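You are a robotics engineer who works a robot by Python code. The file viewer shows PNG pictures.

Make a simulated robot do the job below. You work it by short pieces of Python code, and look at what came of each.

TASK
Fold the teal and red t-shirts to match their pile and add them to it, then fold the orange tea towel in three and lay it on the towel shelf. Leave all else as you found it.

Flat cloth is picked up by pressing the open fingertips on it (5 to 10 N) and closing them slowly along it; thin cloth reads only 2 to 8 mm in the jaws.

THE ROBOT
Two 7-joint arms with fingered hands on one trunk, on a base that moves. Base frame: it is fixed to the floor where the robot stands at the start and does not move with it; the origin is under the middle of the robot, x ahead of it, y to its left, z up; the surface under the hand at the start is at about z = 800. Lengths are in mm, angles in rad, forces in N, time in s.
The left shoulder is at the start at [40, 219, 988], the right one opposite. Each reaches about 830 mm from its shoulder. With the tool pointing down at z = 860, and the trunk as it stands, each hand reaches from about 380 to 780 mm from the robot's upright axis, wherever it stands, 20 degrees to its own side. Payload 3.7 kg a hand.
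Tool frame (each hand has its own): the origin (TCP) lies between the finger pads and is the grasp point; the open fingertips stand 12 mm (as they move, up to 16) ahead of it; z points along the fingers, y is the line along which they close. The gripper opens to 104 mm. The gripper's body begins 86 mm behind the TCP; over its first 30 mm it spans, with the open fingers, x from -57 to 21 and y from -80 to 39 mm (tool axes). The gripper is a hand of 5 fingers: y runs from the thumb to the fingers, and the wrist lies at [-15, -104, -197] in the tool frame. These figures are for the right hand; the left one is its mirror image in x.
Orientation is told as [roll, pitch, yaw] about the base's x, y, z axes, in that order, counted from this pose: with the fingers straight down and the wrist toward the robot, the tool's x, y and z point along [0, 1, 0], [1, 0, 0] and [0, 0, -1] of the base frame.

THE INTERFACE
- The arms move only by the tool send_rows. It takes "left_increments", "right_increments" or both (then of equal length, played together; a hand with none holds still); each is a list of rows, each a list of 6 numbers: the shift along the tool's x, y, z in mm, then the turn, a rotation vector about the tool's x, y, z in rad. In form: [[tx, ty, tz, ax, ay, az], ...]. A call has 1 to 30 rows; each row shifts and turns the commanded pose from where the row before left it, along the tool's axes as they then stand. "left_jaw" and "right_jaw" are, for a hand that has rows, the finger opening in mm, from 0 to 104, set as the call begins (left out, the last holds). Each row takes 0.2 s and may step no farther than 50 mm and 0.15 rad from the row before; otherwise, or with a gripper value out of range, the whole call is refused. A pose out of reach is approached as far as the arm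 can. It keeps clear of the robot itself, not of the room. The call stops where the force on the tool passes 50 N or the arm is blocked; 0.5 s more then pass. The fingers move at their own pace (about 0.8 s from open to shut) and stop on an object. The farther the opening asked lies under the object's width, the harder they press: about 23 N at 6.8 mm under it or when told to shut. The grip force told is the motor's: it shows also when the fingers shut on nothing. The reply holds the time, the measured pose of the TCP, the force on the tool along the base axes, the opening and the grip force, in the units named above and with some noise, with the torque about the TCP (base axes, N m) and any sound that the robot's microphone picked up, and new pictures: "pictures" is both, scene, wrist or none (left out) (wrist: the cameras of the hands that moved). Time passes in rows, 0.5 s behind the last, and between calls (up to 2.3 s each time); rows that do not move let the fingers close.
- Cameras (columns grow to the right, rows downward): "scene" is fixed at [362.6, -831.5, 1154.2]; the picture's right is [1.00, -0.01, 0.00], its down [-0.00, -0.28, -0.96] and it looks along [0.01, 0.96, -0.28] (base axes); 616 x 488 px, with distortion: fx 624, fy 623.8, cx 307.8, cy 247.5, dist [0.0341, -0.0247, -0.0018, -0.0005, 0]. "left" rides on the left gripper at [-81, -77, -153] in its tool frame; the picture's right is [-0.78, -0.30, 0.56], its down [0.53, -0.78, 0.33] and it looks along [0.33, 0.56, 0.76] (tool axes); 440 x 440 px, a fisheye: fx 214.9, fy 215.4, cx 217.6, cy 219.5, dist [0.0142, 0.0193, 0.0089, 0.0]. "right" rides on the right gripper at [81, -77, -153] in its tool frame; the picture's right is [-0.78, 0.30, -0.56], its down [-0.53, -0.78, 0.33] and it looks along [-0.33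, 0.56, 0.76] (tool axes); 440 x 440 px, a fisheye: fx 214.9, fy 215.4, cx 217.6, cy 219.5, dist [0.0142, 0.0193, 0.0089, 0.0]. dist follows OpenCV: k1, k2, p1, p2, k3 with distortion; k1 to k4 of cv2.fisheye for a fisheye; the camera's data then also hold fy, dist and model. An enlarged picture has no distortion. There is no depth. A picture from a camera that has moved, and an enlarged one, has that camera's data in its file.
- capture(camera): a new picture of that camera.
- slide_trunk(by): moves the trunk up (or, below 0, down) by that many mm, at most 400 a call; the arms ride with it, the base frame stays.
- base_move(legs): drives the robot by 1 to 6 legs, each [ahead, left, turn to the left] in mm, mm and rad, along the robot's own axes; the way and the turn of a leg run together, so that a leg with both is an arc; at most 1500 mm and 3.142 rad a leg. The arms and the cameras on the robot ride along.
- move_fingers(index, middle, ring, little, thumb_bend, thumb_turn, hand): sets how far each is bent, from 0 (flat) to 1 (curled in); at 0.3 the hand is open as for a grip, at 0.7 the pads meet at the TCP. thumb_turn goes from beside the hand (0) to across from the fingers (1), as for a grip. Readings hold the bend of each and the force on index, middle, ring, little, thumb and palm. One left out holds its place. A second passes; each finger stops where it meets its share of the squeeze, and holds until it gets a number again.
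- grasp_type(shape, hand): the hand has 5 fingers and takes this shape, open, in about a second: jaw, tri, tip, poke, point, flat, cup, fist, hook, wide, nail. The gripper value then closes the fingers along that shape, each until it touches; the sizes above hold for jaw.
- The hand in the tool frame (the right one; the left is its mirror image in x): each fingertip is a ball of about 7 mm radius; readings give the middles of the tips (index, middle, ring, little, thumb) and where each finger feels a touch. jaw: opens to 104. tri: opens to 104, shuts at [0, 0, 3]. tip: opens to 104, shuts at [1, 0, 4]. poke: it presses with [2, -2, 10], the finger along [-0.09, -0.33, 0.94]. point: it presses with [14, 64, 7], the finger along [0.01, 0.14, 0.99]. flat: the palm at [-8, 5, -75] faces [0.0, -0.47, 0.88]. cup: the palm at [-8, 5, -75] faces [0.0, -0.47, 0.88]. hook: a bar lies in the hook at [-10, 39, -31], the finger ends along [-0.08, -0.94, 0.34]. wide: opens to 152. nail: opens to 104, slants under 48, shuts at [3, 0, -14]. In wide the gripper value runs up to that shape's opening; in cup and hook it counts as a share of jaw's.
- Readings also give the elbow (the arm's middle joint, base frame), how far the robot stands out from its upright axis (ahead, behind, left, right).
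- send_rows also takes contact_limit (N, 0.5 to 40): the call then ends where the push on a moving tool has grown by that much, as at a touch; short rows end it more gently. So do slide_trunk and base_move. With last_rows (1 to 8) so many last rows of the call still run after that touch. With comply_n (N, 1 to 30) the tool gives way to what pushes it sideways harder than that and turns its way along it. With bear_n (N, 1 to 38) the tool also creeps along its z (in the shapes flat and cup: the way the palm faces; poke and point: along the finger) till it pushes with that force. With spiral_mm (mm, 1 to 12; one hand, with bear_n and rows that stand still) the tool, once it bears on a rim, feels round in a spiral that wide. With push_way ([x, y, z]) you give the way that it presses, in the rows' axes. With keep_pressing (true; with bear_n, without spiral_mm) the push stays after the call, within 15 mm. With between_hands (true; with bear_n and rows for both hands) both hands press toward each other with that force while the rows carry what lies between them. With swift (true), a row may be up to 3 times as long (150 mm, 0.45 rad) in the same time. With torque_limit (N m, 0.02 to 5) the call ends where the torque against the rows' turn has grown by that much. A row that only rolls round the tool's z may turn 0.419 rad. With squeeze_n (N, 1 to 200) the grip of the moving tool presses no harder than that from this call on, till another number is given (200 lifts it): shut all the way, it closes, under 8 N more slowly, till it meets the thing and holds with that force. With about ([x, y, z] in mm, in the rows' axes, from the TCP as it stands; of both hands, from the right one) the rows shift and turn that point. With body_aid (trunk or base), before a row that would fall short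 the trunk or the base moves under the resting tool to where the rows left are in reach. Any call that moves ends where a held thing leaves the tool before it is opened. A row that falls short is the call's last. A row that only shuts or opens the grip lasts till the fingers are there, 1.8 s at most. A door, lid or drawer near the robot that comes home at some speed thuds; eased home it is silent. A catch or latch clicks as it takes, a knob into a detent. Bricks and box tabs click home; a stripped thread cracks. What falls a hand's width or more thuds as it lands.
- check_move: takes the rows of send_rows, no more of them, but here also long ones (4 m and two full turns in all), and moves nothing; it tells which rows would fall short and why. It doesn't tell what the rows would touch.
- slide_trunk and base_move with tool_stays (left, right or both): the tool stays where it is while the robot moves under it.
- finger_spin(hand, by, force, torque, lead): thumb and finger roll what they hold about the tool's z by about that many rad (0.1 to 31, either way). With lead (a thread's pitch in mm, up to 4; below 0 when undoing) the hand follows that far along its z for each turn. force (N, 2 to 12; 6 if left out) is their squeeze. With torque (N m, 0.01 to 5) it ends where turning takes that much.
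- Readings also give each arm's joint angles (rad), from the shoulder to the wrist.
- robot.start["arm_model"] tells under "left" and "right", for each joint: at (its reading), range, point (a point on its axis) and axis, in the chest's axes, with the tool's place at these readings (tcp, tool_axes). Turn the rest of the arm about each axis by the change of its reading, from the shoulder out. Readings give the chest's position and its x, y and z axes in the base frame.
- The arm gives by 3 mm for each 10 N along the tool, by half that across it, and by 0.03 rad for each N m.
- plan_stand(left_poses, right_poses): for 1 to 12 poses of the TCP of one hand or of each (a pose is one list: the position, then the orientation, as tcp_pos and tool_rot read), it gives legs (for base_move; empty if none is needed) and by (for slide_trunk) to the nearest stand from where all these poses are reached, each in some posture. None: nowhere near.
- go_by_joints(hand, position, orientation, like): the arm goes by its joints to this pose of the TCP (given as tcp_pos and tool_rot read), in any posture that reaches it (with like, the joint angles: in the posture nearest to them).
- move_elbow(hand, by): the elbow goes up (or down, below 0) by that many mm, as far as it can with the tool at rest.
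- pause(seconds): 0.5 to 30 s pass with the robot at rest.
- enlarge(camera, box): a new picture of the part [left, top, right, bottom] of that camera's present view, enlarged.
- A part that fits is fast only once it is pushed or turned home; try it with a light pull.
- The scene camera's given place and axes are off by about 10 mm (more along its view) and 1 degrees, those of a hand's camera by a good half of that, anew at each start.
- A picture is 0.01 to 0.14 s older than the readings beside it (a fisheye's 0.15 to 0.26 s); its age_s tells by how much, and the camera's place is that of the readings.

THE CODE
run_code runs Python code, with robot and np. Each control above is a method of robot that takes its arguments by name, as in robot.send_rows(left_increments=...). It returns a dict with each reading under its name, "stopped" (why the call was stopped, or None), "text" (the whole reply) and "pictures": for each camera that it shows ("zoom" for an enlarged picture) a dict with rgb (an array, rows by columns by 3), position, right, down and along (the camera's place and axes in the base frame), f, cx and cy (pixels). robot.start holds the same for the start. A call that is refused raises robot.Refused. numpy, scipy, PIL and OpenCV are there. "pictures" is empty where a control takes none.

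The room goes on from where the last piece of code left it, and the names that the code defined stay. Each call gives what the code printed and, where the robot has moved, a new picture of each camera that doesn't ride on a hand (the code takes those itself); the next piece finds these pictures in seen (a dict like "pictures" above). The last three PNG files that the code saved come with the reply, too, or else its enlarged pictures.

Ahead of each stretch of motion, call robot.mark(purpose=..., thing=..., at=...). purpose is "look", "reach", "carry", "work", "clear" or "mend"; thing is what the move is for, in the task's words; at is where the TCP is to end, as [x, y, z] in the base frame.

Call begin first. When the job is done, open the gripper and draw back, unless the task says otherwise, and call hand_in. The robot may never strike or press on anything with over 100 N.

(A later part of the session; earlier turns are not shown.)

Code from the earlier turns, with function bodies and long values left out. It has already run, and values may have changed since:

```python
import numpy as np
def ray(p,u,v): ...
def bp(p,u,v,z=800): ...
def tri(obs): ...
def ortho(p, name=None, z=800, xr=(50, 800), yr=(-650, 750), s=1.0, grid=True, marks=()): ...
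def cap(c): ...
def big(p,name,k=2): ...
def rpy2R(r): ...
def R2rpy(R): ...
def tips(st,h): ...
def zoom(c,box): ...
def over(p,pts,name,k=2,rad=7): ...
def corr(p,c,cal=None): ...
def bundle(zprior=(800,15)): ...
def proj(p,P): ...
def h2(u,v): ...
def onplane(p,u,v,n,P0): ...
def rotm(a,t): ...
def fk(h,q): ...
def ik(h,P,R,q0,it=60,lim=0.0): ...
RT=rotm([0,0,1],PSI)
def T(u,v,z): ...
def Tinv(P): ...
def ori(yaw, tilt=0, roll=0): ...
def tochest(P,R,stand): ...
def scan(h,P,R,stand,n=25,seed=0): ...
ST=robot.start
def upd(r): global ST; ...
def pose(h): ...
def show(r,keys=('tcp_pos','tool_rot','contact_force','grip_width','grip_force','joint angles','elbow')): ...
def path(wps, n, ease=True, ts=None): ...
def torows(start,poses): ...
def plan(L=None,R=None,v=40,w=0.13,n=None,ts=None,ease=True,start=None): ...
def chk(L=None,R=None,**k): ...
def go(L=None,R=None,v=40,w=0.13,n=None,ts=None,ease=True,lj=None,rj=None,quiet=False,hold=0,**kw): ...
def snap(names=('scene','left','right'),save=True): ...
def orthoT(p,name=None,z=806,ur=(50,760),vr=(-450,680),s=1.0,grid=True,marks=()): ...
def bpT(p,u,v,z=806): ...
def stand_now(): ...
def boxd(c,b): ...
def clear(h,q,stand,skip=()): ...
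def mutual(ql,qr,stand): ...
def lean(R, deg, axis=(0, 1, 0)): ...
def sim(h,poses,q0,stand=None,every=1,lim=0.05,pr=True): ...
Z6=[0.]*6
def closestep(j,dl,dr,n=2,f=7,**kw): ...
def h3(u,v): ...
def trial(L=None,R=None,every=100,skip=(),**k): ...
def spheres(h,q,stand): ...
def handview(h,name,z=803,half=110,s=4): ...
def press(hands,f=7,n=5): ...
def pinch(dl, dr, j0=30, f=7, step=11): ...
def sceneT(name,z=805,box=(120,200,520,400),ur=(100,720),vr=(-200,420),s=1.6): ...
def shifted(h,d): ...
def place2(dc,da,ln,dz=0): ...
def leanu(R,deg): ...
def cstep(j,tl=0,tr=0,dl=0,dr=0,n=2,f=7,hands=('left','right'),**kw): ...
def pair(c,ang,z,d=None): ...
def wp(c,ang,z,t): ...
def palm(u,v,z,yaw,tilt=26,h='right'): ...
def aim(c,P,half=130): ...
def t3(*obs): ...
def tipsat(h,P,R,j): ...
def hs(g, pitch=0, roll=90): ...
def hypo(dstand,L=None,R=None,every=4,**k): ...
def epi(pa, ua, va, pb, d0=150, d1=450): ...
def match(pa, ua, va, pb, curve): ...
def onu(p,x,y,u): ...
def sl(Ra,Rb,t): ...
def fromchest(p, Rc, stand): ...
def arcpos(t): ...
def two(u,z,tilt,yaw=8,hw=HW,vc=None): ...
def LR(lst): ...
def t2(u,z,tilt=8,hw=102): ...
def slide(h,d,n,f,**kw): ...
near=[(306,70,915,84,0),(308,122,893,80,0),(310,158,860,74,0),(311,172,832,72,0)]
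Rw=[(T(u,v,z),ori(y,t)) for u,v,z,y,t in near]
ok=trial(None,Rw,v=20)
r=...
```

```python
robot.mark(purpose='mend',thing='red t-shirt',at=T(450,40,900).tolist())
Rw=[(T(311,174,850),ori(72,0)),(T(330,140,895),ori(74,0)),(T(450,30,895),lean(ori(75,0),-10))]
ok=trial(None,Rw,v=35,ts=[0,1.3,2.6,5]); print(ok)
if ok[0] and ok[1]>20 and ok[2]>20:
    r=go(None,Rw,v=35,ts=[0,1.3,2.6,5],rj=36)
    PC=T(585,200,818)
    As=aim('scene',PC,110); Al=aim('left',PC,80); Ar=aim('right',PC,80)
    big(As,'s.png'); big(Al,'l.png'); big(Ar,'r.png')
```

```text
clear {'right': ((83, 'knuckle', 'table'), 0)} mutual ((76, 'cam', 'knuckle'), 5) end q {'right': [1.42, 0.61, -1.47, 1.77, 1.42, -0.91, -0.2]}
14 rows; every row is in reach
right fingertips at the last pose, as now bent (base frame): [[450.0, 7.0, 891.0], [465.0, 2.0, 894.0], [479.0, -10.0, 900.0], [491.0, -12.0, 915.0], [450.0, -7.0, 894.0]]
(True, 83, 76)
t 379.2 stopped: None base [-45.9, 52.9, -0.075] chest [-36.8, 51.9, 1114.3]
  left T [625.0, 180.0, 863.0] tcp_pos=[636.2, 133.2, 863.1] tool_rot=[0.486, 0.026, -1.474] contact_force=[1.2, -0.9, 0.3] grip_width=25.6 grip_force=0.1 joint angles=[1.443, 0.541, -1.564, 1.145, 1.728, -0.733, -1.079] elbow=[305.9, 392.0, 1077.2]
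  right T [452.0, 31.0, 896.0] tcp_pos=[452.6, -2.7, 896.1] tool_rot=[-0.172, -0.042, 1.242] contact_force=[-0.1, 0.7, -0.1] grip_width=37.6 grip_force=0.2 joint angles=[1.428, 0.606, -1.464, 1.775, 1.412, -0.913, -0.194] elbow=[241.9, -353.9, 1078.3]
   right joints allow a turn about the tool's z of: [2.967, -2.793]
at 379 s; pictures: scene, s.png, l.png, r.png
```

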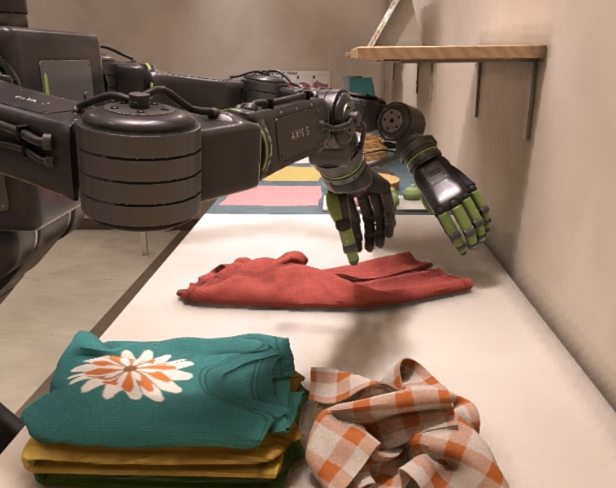

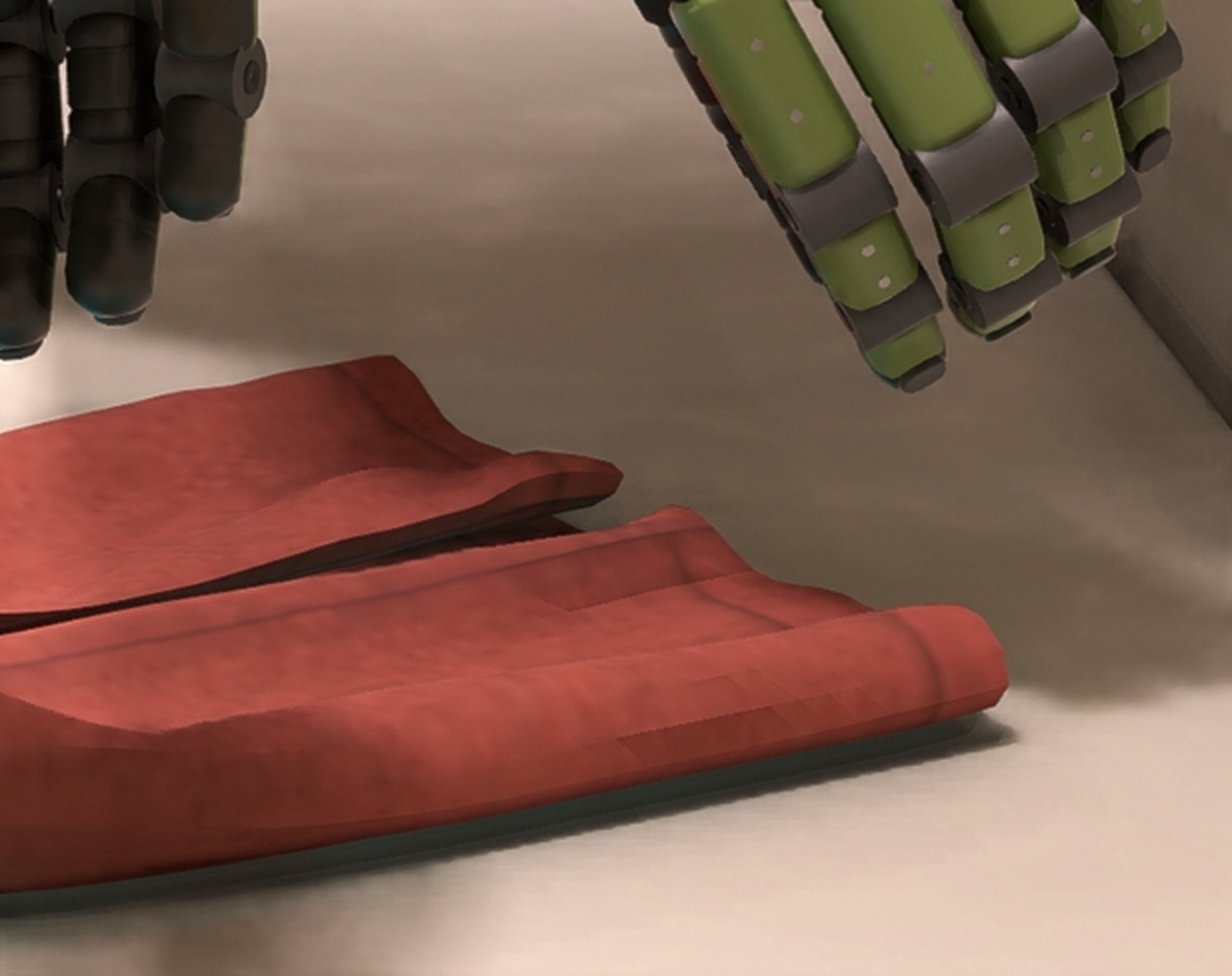

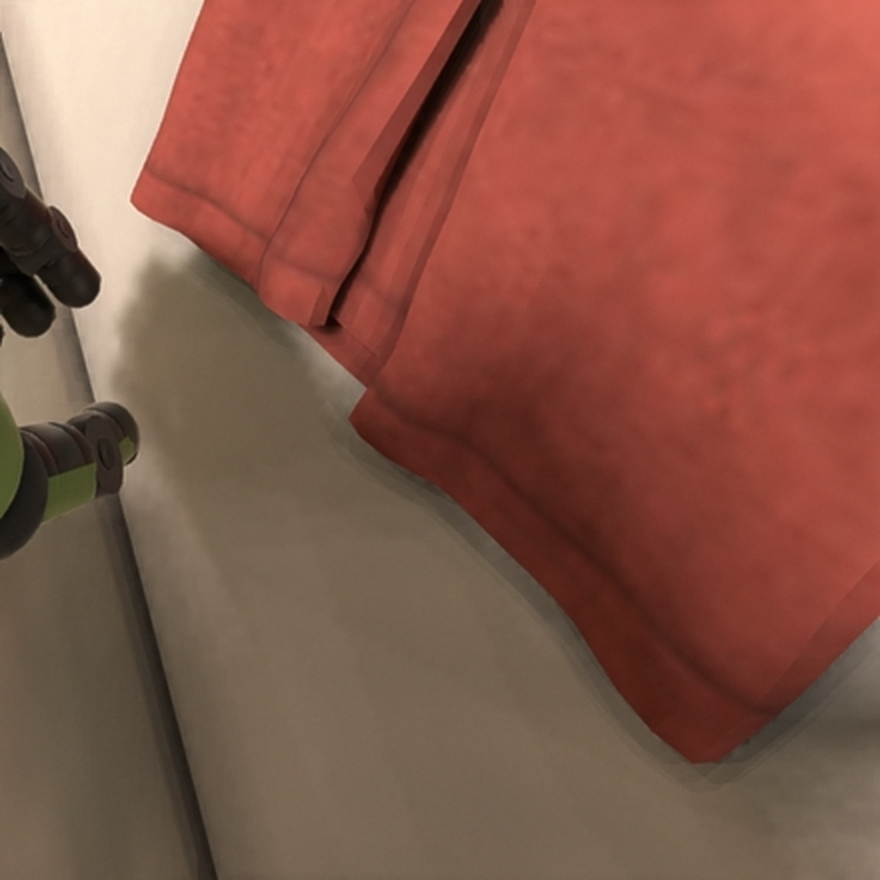

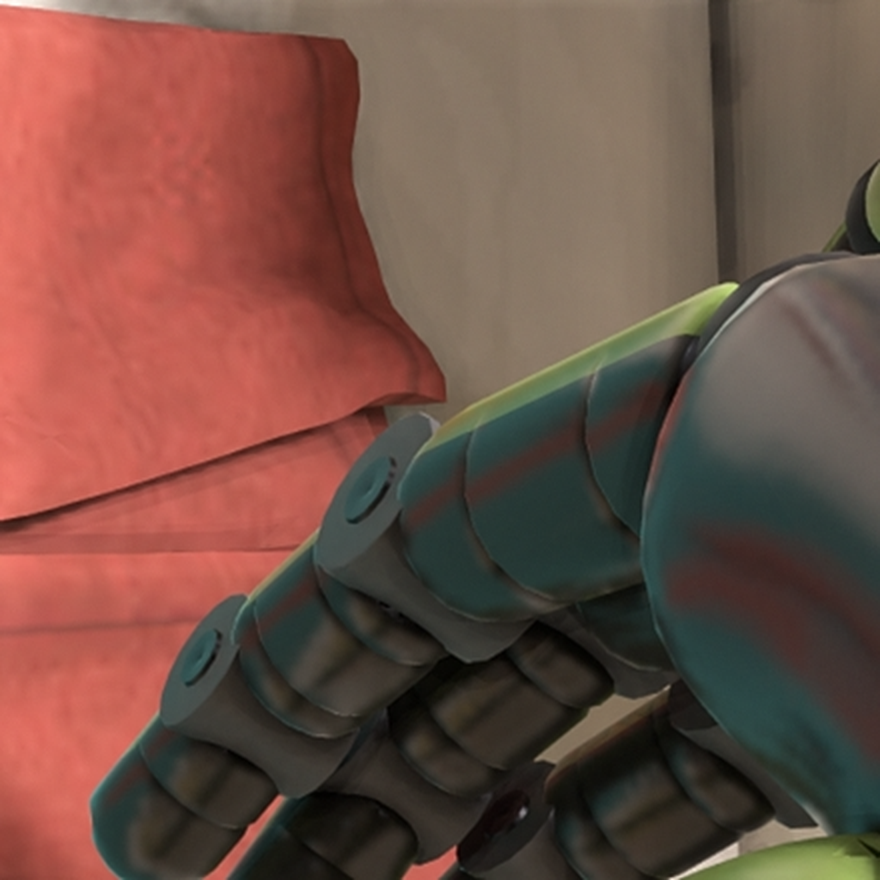

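```python
print('A',t3((As,622,476),(Al,350,420),(Ar,445,398)))
print('B',t3((As,660,512),(Al,320,322)),t3((As,690,507),(Al,260,292)))
print('L fold',t3((As,395,356),(Al,705,762),(Ar,347,40)),'R fold',t3((As,1005,680),(Al,132,200)))
edgeA=[(370,385),(405,320),(430,250),(470,160),(520,30)]
for p in [(530,480),(470,510),(380,535),(250,570)]: print('A edge',match(As,*p,Al,edgeA))
edgeB=[(325,322),(355,265),(375,205),(420,110),(480,0)]
for p in [(600,528),(500,546),(350,570)]: print('B edge',match(As,*p,Al,edgeB))
Wl=corr(zoom('left',(0,0,440,440)),'left'); orthoT(Al,'l.png',z=816,ur=(490,670),vr=(100,300),s=4.5)
```

```text
A (array([587.1, 213.9, 817.6]), [[-0.0, -6.0], [-3.0, 2.0], [-8.0, 4.0]])
B (array([587.8, 189.3, 815.2]), [[-7.0, 5.0], [-6.0, 2.0]]) (array([593.1, 177.3, 821.9]), [[-0.0, 0.0], [-0.0, 0.0]])
L fold (array([551. , 276.8, 819.2]), [[-7.0, -4.0], [-14.0, 5.0], [-8.0, 6.0]]) R fold (array([637.7, 122.4, 812.6]), [[4.0, -4.0], [2.0, -1.0]])
A edge (np.float64(0.24142135623730954), array([569.5, 203.5, 818. ]), array([384., 358.]))
A edge (np.float64(0.3650281539872885), array([557.7, 192.9, 815.8]), array([415., 293.]))
A edge (np.float64(0.0), array([540.5, 178.5, 816. ]), array([454., 197.]))
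A edge (np.float64(0.0), array([516.4, 158.2, 816.4]), array([515.,  43.]))
B edge (np.float64(0.0), array([579.7, 187.7, 814.5]), array([332., 309.]))
B edge (np.float64(0.2), array([560.7, 174.4, 815.6]), array([368., 225.]))
B edge (np.float64(0.2), array([533. , 156.1, 817.4]), array([432.,  87.]))
at 379 s; pictures: l.png
```

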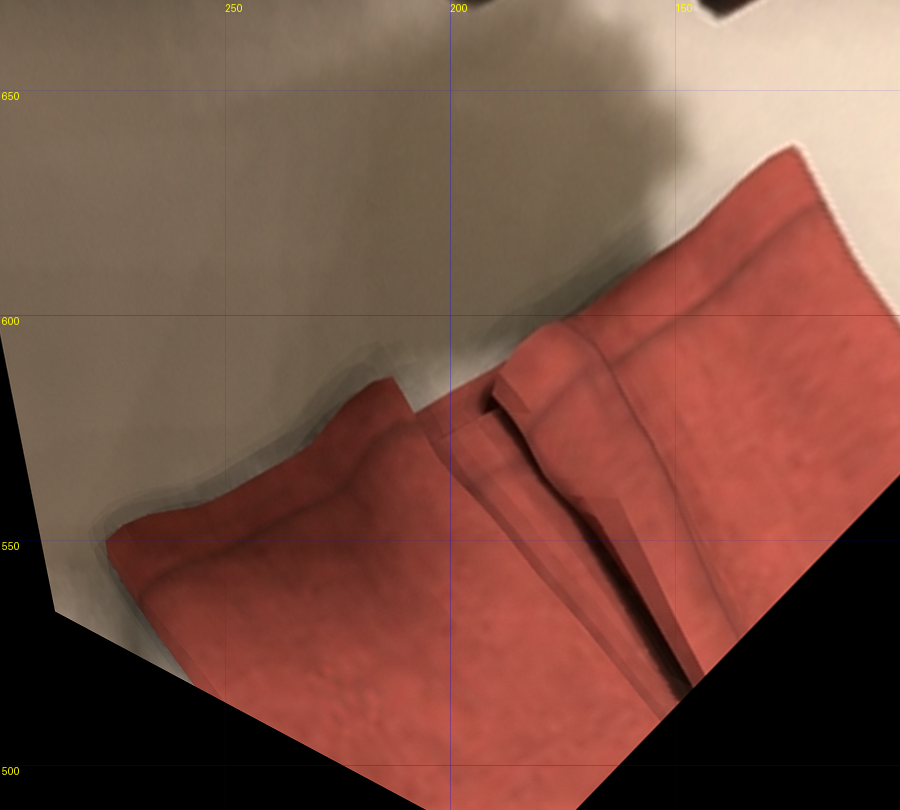

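```python
robot.mark(purpose='mend',thing='red t-shirt',at=T(562,215,828).tolist())
r=upd(robot.base_move(legs=[[0,105,0]])); print(stand_now(),r['stopped'])
Ra=ori(-52,7)
Lw=[(T(575,230,850),lean(ori(-60,6),-8)),(T(562,215,829),Ra)]
Rw=[(T(470,90,890),lean(ori(85,0),-12)),(T(490,50,885),lean(ori(95,0),-15))]
ok=trial(Lw,Rw,v=28,ts=[0,2,3]); print(ok)
if ok[0] and ok[1]>20 and ok[2]>20:
    r=go(Lw,Rw,v=28,ts=[0,2,3],lj=35)
    handview('left','l.png',z=814,half=80,s=5)
    big(aim('scene',PC,110),'s.png')
```

```text
(np.float64(-40.49261755515052), np.float64(154.92516878652197), np.float64(-0.10447924299425601), np.float64(1114.5)) None
clear {'left': ((30, 'wrist', 'shelf'), 0), 'right': ((68, 'wrist', 'shelf'), 0)} mutual ((78, 'knuckle', 'fingers'), 4) end q {'left': [1.43, 0.52, -1.68, 1.3, 1.64, -0.61, -0.2], 'right': [1.38, 0.7, -1.39, 1.54, 1.77, -1.04, -1.01]}
9 rows; every row is in reach
left fingertips at the last pose, as now bent (base frame): [[584.0, 153.0, 828.0], [598.0, 162.0, 828.0], [611.0, 171.0, 832.0], [625.0, 180.0, 844.0], [566.0, 190.0, 824.0]]
right fingertips at the last pose, as now bent (base frame): [[488.0, 39.0, 879.0], [504.0, 39.0, 883.0], [519.0, 40.0, 891.0], [531.0, 42.0, 907.0], [494.0, -12.0, 882.0]]
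(True, 30, 78)
t 384.0 stopped: None base [-31.3, 159.8, -0.076] chest [-30.0, 156.9, 1115.9]
  left T [563.0, 215.0, 830.0] tcp_pos=[577.4, 172.6, 829.7] tool_rot=[0.0, -0.121, -0.984] contact_force=[0.4, -0.4, -0.7] grip_width=33.6 grip_force=0.0 joint angles=[1.428, 0.522, -1.67, 1.299, 1.639, -0.611, -0.206] elbow=[313.3, 492.5, 1073.0]
  right T [490.0, 50.0, 884.0] tcp_pos=[492.6, 14.0, 884.2] tool_rot=[-0.256, 0.022, 1.578] contact_force=[0.3, -0.5, -0.4] grip_width=37.6 grip_force=0.1 joint angles=[1.365, 0.702, -1.37, 1.548, 1.752, -1.049, -0.997] elbow=[226.6, -273.6, 1066.2]
   left joints allow a turn about the tool's z of: [0.873, 0.0] | right joints allow a turn about the tool's z of: [3.491, -2.269]
at 384 s; pictures: scene, l.png, s.png
```

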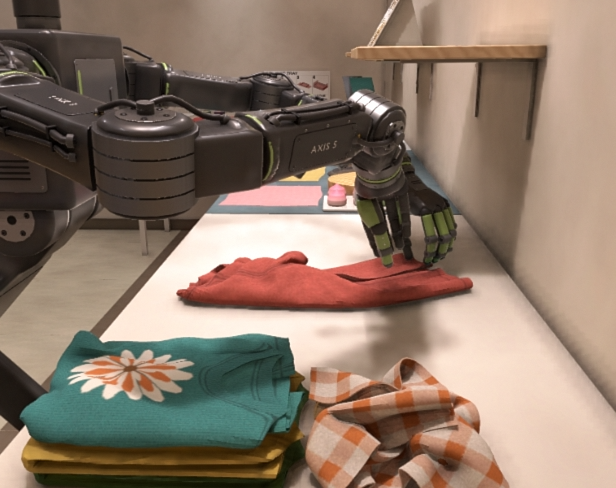

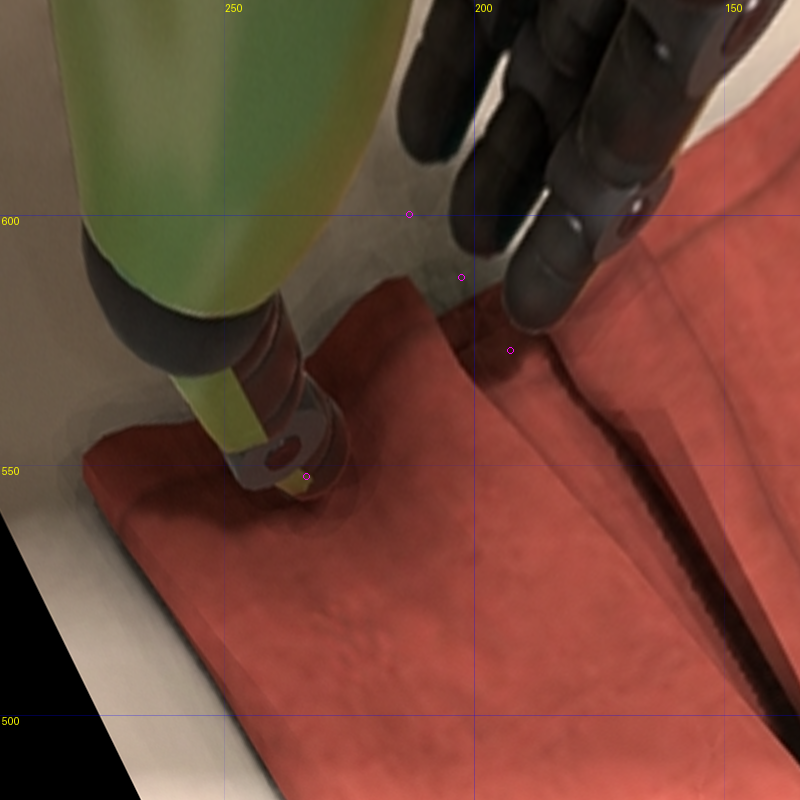

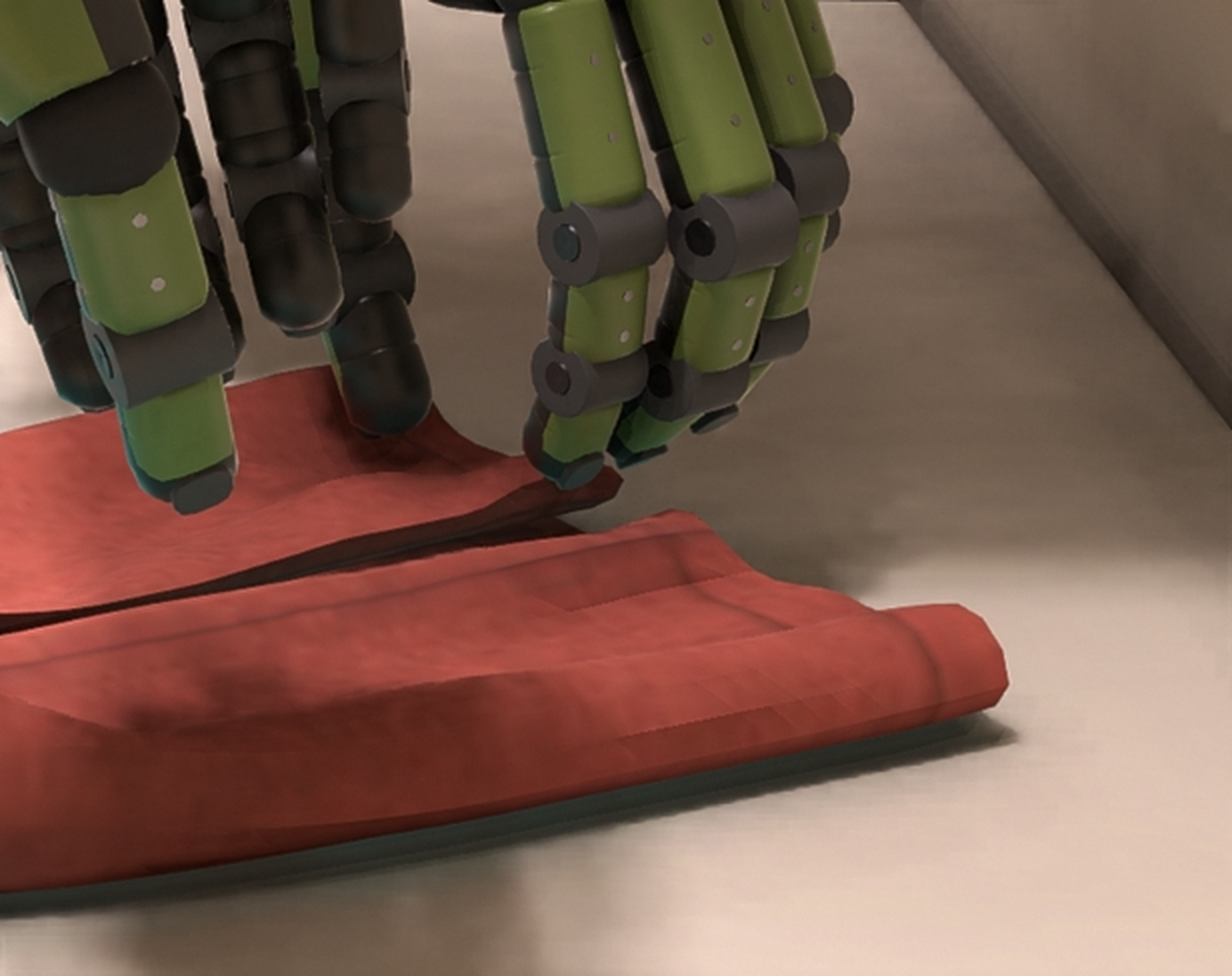

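```python
PL,RL=pose('left')
r=go([(PL+RT@np.array([-4,-3,-10.]),RL)],None,n=2,quiet=True)
H=('left',)
r=cstep(34,n=3,f=5,hands=H,squeeze_n=22)
for j,tl in ((26,2),(17,2),(8,1)):
    r=cstep(j,tl=tl,dl=-4,hands=H,f=5)
r=cstep(0,n=3,hands=H,f=4)
PL,RL=pose('left'); print(Tinv(PL))
r=go([(PL+RT@np.array([-6,8,26.]),RL)],None,n=3)
big(aim('left',pose('left')[0],70),'l.png'); big(aim('scene',PC,110),'s.png'); big(aim('right',T(560,220,825),70),'r.png')
```

```text
34 [('l', 6.2, [0.11, 0.04], 34.9, 0.2, [808.9, 808.6, 803.7])] None
26 [('l', -0.1, [0.02, 0.04], 21.8, 7.1, [808.2, 807.5, 808.2])] None
17 [('l', 5.4, [0.03, -0.03], 12.8, 0.8, [804.9, 804.3, 804.8])] None
8 [('l', 5.3, [0.05, -0.01], 8.4, 4.9, [802.8, 804.8, 804.2])] None
0 [('l', 4.6, [0.02, -0.03], 3.8, 21.5, [803.6, 803.7, 804.3])] None
[552.24551683 220.933608   812.6       ]
t 390.8 stopped: None base [-31.3, 159.7, -0.076] chest [-29.6, 156.1, 1115.4]
  left T [546.0, 230.0, 836.0] tcp_pos=[562.0, 188.5, 835.6] tool_rot=[0.0, -0.207, -0.978] contact_force=[-0.5, 0.2, 0.0] grip_width=3.7 grip_force=22.2 joint angles=[1.398, 0.642, -1.649, 1.454, 1.566, -0.522, -0.15] elbow=[296.5, 528.1, 1069.2]
  right T [490.0, 50.0, 884.0] tcp_pos=[492.5, 14.0, 884.4] tool_rot=[-0.258, 0.023, 1.576] contact_force=[0.7, -0.4, -0.4] grip_width=37.6 grip_force=0.2 joint angles=[1.365, 0.702, -1.37, 1.548, 1.752, -1.051, -0.997] elbow=[226.6, -273.6, 1066.2]
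   left joints allow a turn about the tool's z of: [0.0, 0.0]
at 391 s; pictures: scene, l.png, s.png, r.png
```

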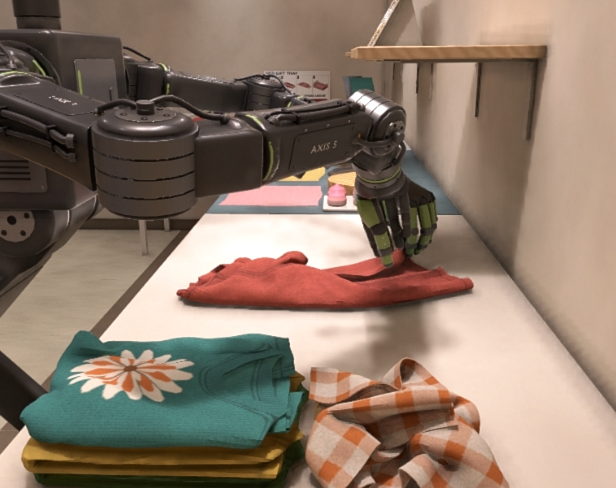

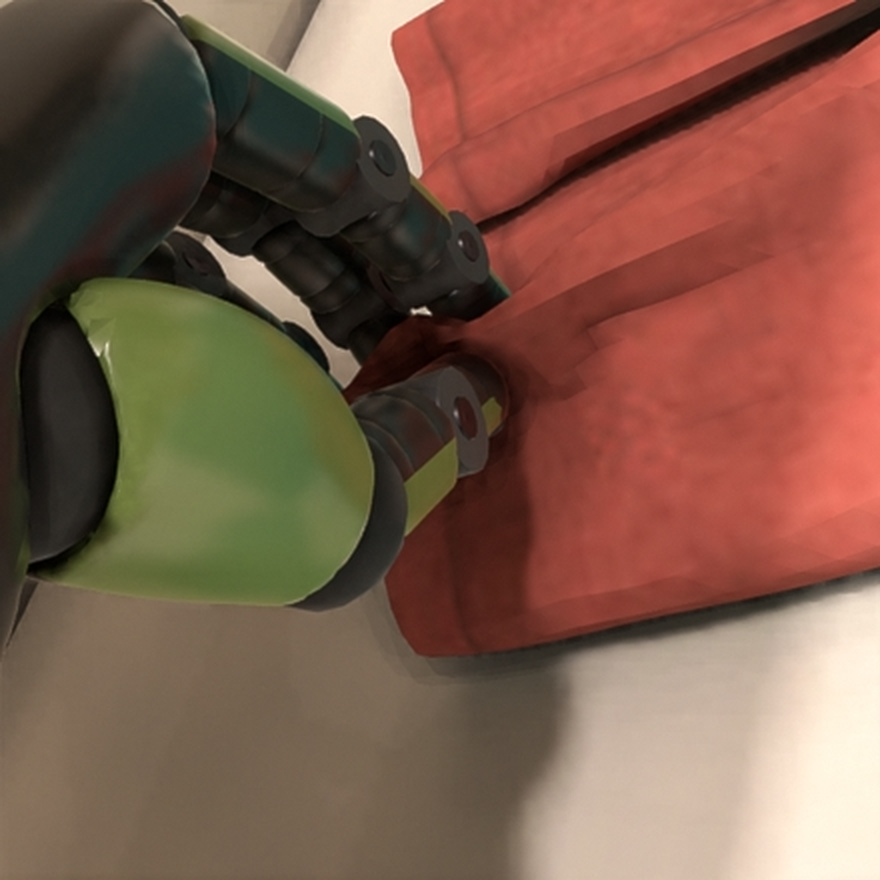

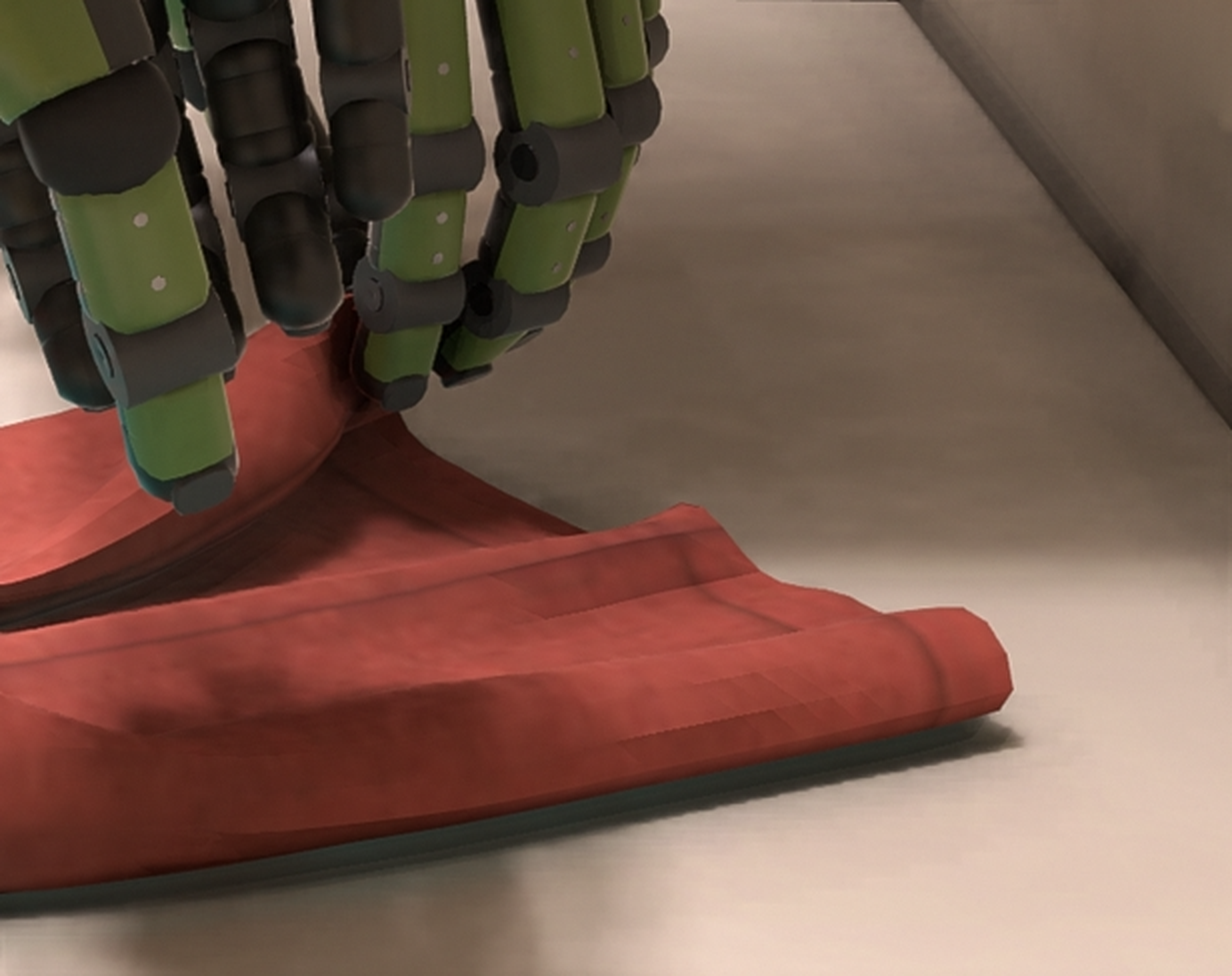

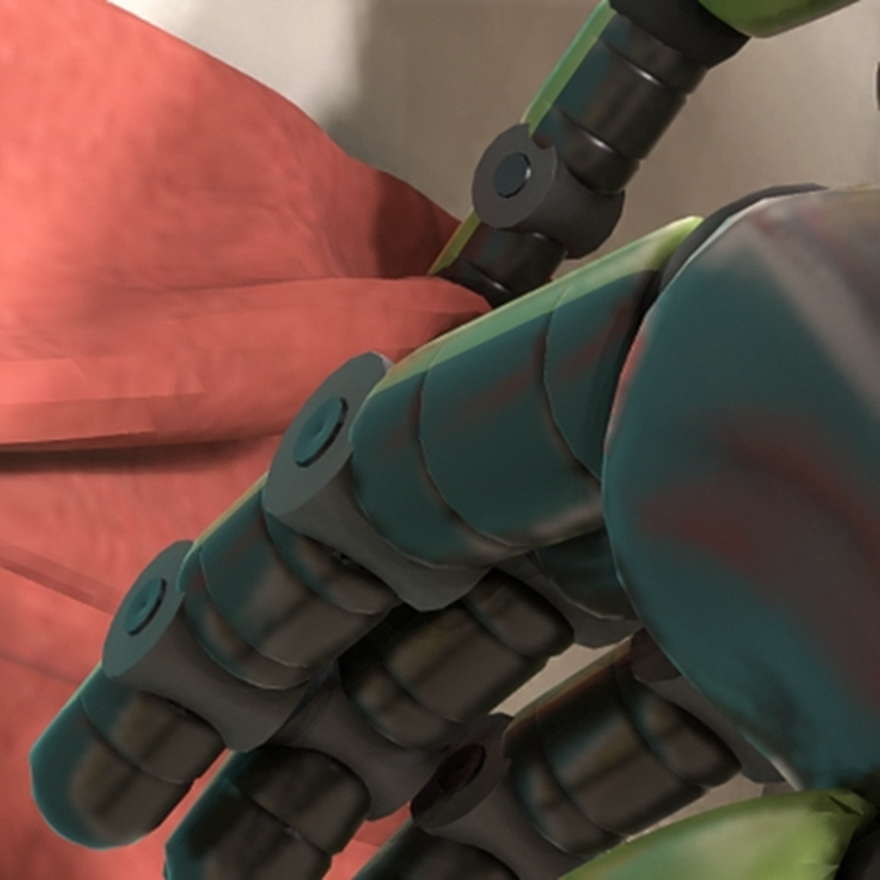

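```python
Rb=lean(ori(101,12),-24)
Lw=[(T(532,264,858),ori(-52,12)),(T(512,305,840),ori(-50,12)),(T(510,308,838),ori(-50,12))]
Rw=[(T(525,90,875),lean(ori(98,6),-20)),(T(570,160,848),Rb),(T(577,169,830),Rb)]
ok=trial(Lw,Rw,v=24,ts=[0,1.6,3.3,4.2]); print(ok, tipsat('right',*Rw[-1],38).tolist())
if ok[0] and ok[1]>20 and ok[2]>20:
    robot.mark(purpose='mend',thing='red t-shirt',at=Rw[-1][0].tolist())
    r=go(Lw,Rw,v=24,ts=[0,1.6,3.3,4.2],rj=38)
    handview('right','r.png',z=814,half=80,s=5)
    big(aim('scene',PC,110),'s.png'); big(aim('left',T(570,200,815),80),'l.png')
```

```text
clear {'left': ((48, 'wrist', 'shelf'), 4), 'right': ((80, 'knuckle', 'table'), 13)} mutual ((56, 'fingers', 'fingers'), 11) end q {'left': [1.37, 0.9, -1.64, 1.63, 1.62, -0.52, -0.24], 'right': [1.24, 0.23, -1.27, 0.89, 1.88, -0.98, -1.57]}
14 rows; every row is in reach
left fingertips at the last pose, as now bent (base frame): [[530.0, 255.0, 837.0], [544.0, 267.0, 837.0], [555.0, 282.0, 838.0], [567.0, 291.0, 852.0], [529.0, 270.0, 838.0]]
right fingertips at the last pose, as now bent (base frame): [[579.0, 151.0, 827.0], [595.0, 153.0, 834.0], [609.0, 154.0, 845.0], [617.0, 156.0, 862.0], [594.0, 102.0, 825.0]]
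(True, 48, 56) [[566.0, 194.0, 828.0], [582.0, 197.0, 834.0], [595.0, 200.0, 844.0], [603.0, 199.0, 866.0], [585.0, 144.0, 825.0]]
t 394.8 stopped: None base [-31.3, 159.8, -0.076] chest [-27.8, 157.7, 1115.2]
  left T [510.0, 307.0, 840.0] tcp_pos=[530.9, 268.3, 839.7] tool_rot=[0.0, -0.213, -0.951] contact_force=[-0.4, -0.3, 0.2] grip_width=3.7 grip_force=22.1 joint angles=[1.384, 0.895, -1.642, 1.639, 1.618, -0.511, -0.237] elbow=[251.5, 590.9, 1078.5]
  right T [578.0, 171.0, 831.0] tcp_pos=[588.6, 127.7, 830.7] tool_rot=[-0.416, -0.114, 1.76] contact_force=[-0.9, 0.0, -0.4] grip_width=38.6 grip_force=0.0 joint angles=[1.232, 0.243, -1.237, 0.909, 1.843, -0.99, -1.555] elbow=[284.7, -143.2, 1018.4]
   left joints allow a turn about the tool's z of: [2.618, 0.0] | right joints allow a turn about the tool's z of: [0.524, -0.524]
at 395 s; pictures: scene, r.png, s.png, l.png
```

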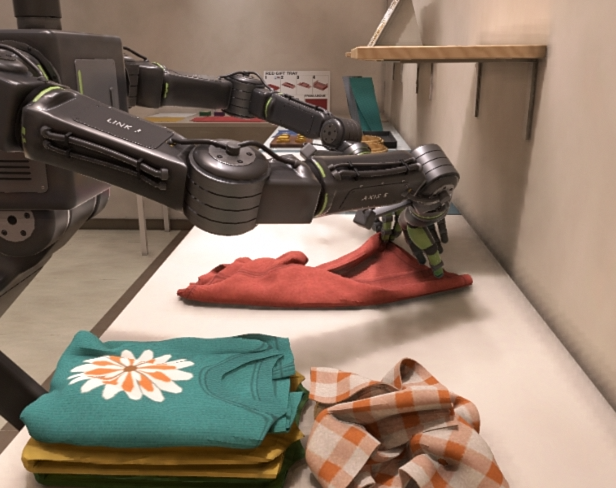

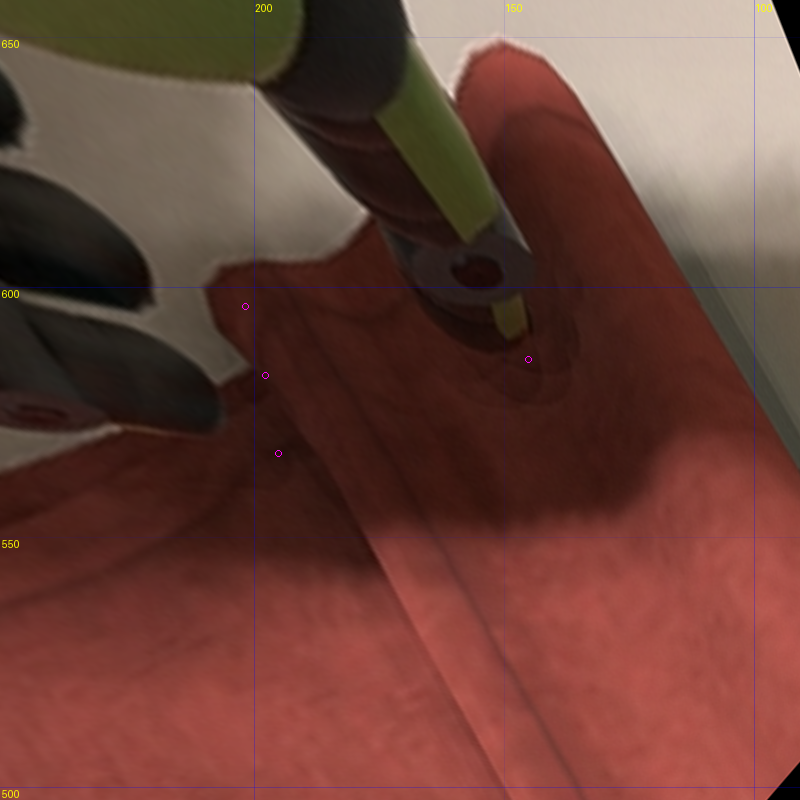

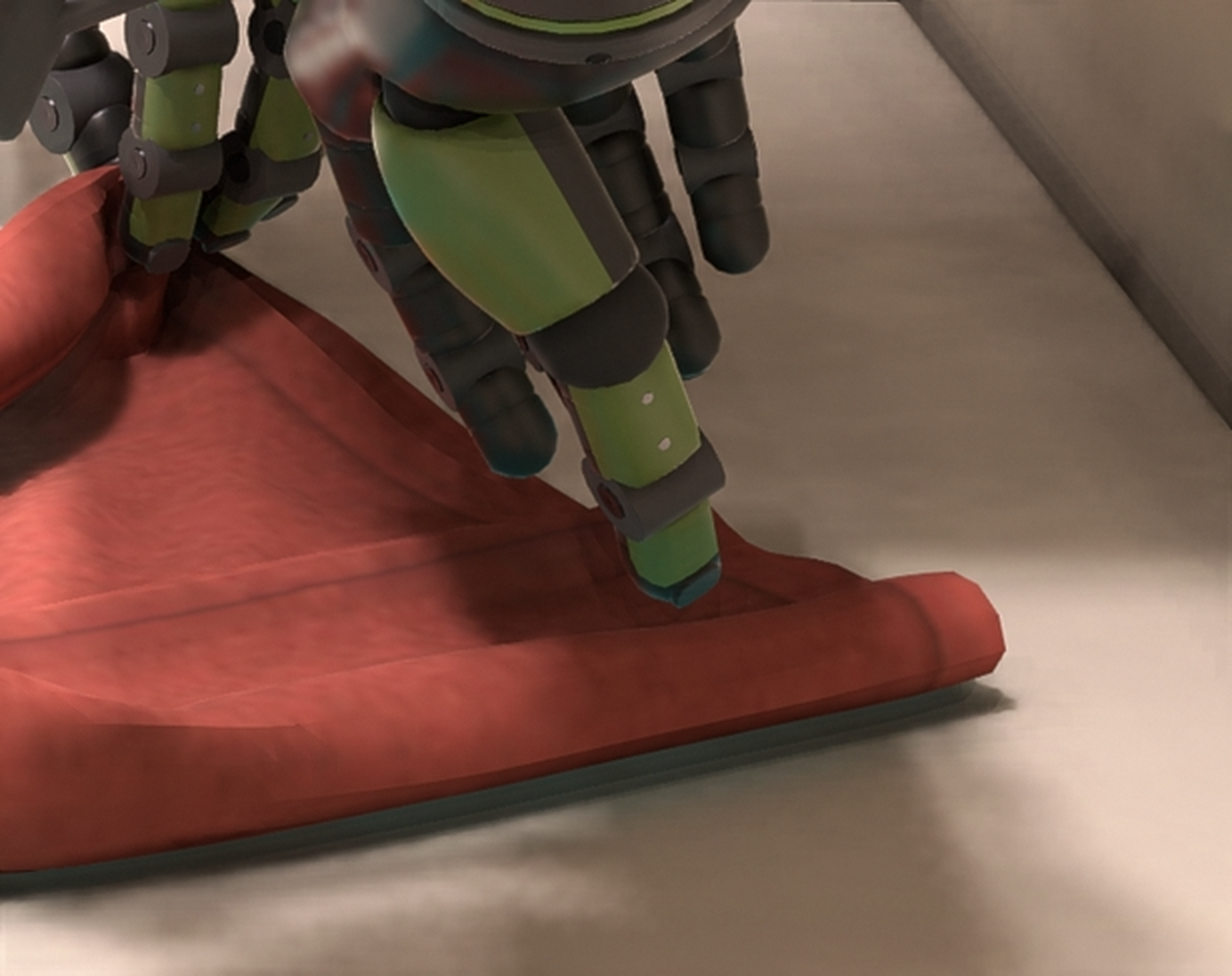

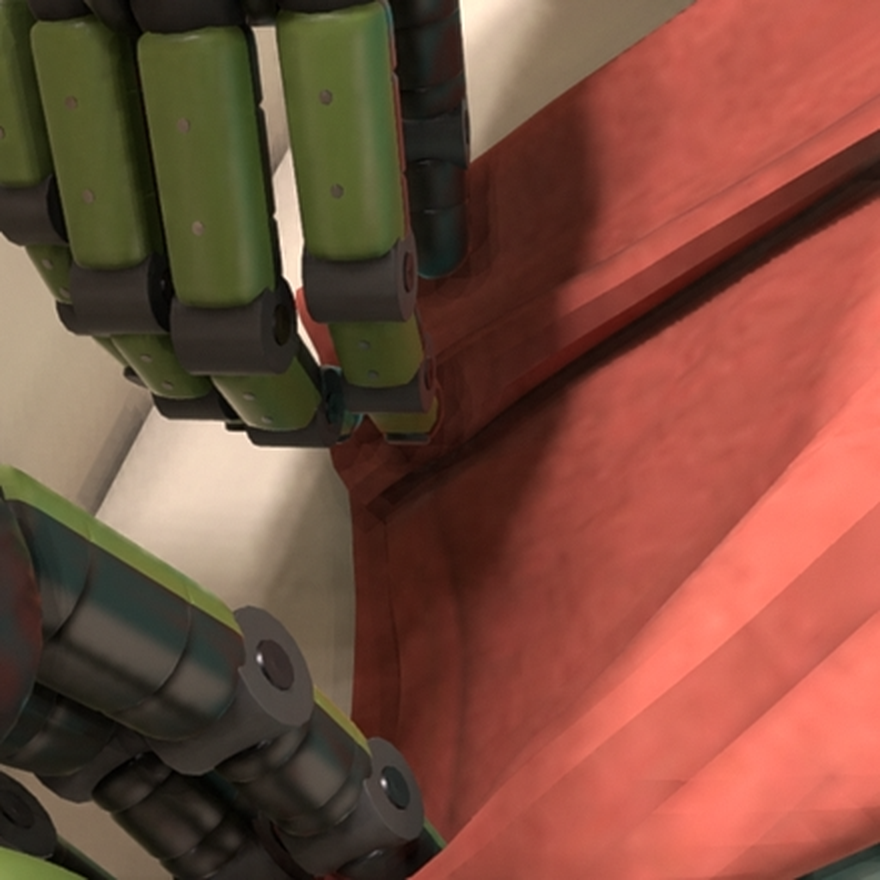

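```python
PR,RR=pose('right')
r=go(None,[(PR+RT@np.array([-4,4,-11.]),RR)],n=2,quiet=True)
H=('right',)
def cs(j,tr,dr,f,n=2):
    P,R=pose('right')
    return cstep(j,tr=tr,dr=dr,hands=H,f=f,n=n,push_way=(R.T@np.array([0,0,-1.])).tolist())
r=cs(38,0,0,5,3)
for j,tr in ((29,1),(19,2),(9,1)):
    r=cs(j,tr,-4,5)
r=cs(0,0,0,4,3)
PR,RR=pose('right'); print(Tinv(PR))
r=go(None,[(PR+RT@np.array([2,-8,26.]),RR)],n=3)
big(aim('left',T(575,170,825),70),'l.png'); big(aim('scene',PC,110),'s.png'); big(aim('right',pose('right')[0],70),'r.png')
```

```text
38 [('r', 4.3, [-0.11, -0.02], 39.3, 0.2, [806.5, 812.9, 803.5])] None
29 [('r', 2.0, [-0.02, 0.03], 24.1, 7.6, [804.5, 812.5, 808.4])] None
19 [('r', 3.2, [-0.02, -0.04], 16.0, 1.2, [803.7, 809.1, 805.2])] None
9 [('r', 4.1, [0.01, 0.01], 10.4, 12.0, [802.5, 809.0, 804.0])] None
0 [('r', 5.1, [0.07, 0.01], 5.5, 20.1, [803.1, 809.5, 806.6])] None
[575.73950478 162.51406905 813.8       ]
t 401.8 stopped: None base [-31.3, 159.7, -0.076] chest [-27.9, 157.5, 1114.7]
  left T [510.0, 306.0, 840.0] tcp_pos=[531.0, 267.8, 839.7] tool_rot=[-0.001, -0.214, -0.953] contact_force=[0.7, -0.1, -0.2] grip_width=3.7 grip_force=22.4 joint angles=[1.384, 0.895, -1.642, 1.639, 1.618, -0.511, -0.237] elbow=[251.5, 590.9, 1078.5]
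  right T [578.0, 154.0, 838.0] tcp_pos=[587.8, 111.0, 838.5] tool_rot=[-0.423, -0.181, 1.787] contact_force=[0.3, 0.1, -0.5] grip_width=5.2 grip_force=19.8 joint angles=[1.215, 0.279, -1.189, 0.894, 1.925, -1.035, -1.653] elbow=[278.8, -156.0, 1016.3]
   right joints allow a turn about the tool's z of: [0.698, -0.524]
at 402 s; pictures: scene, l.png, s.png, r.png
```

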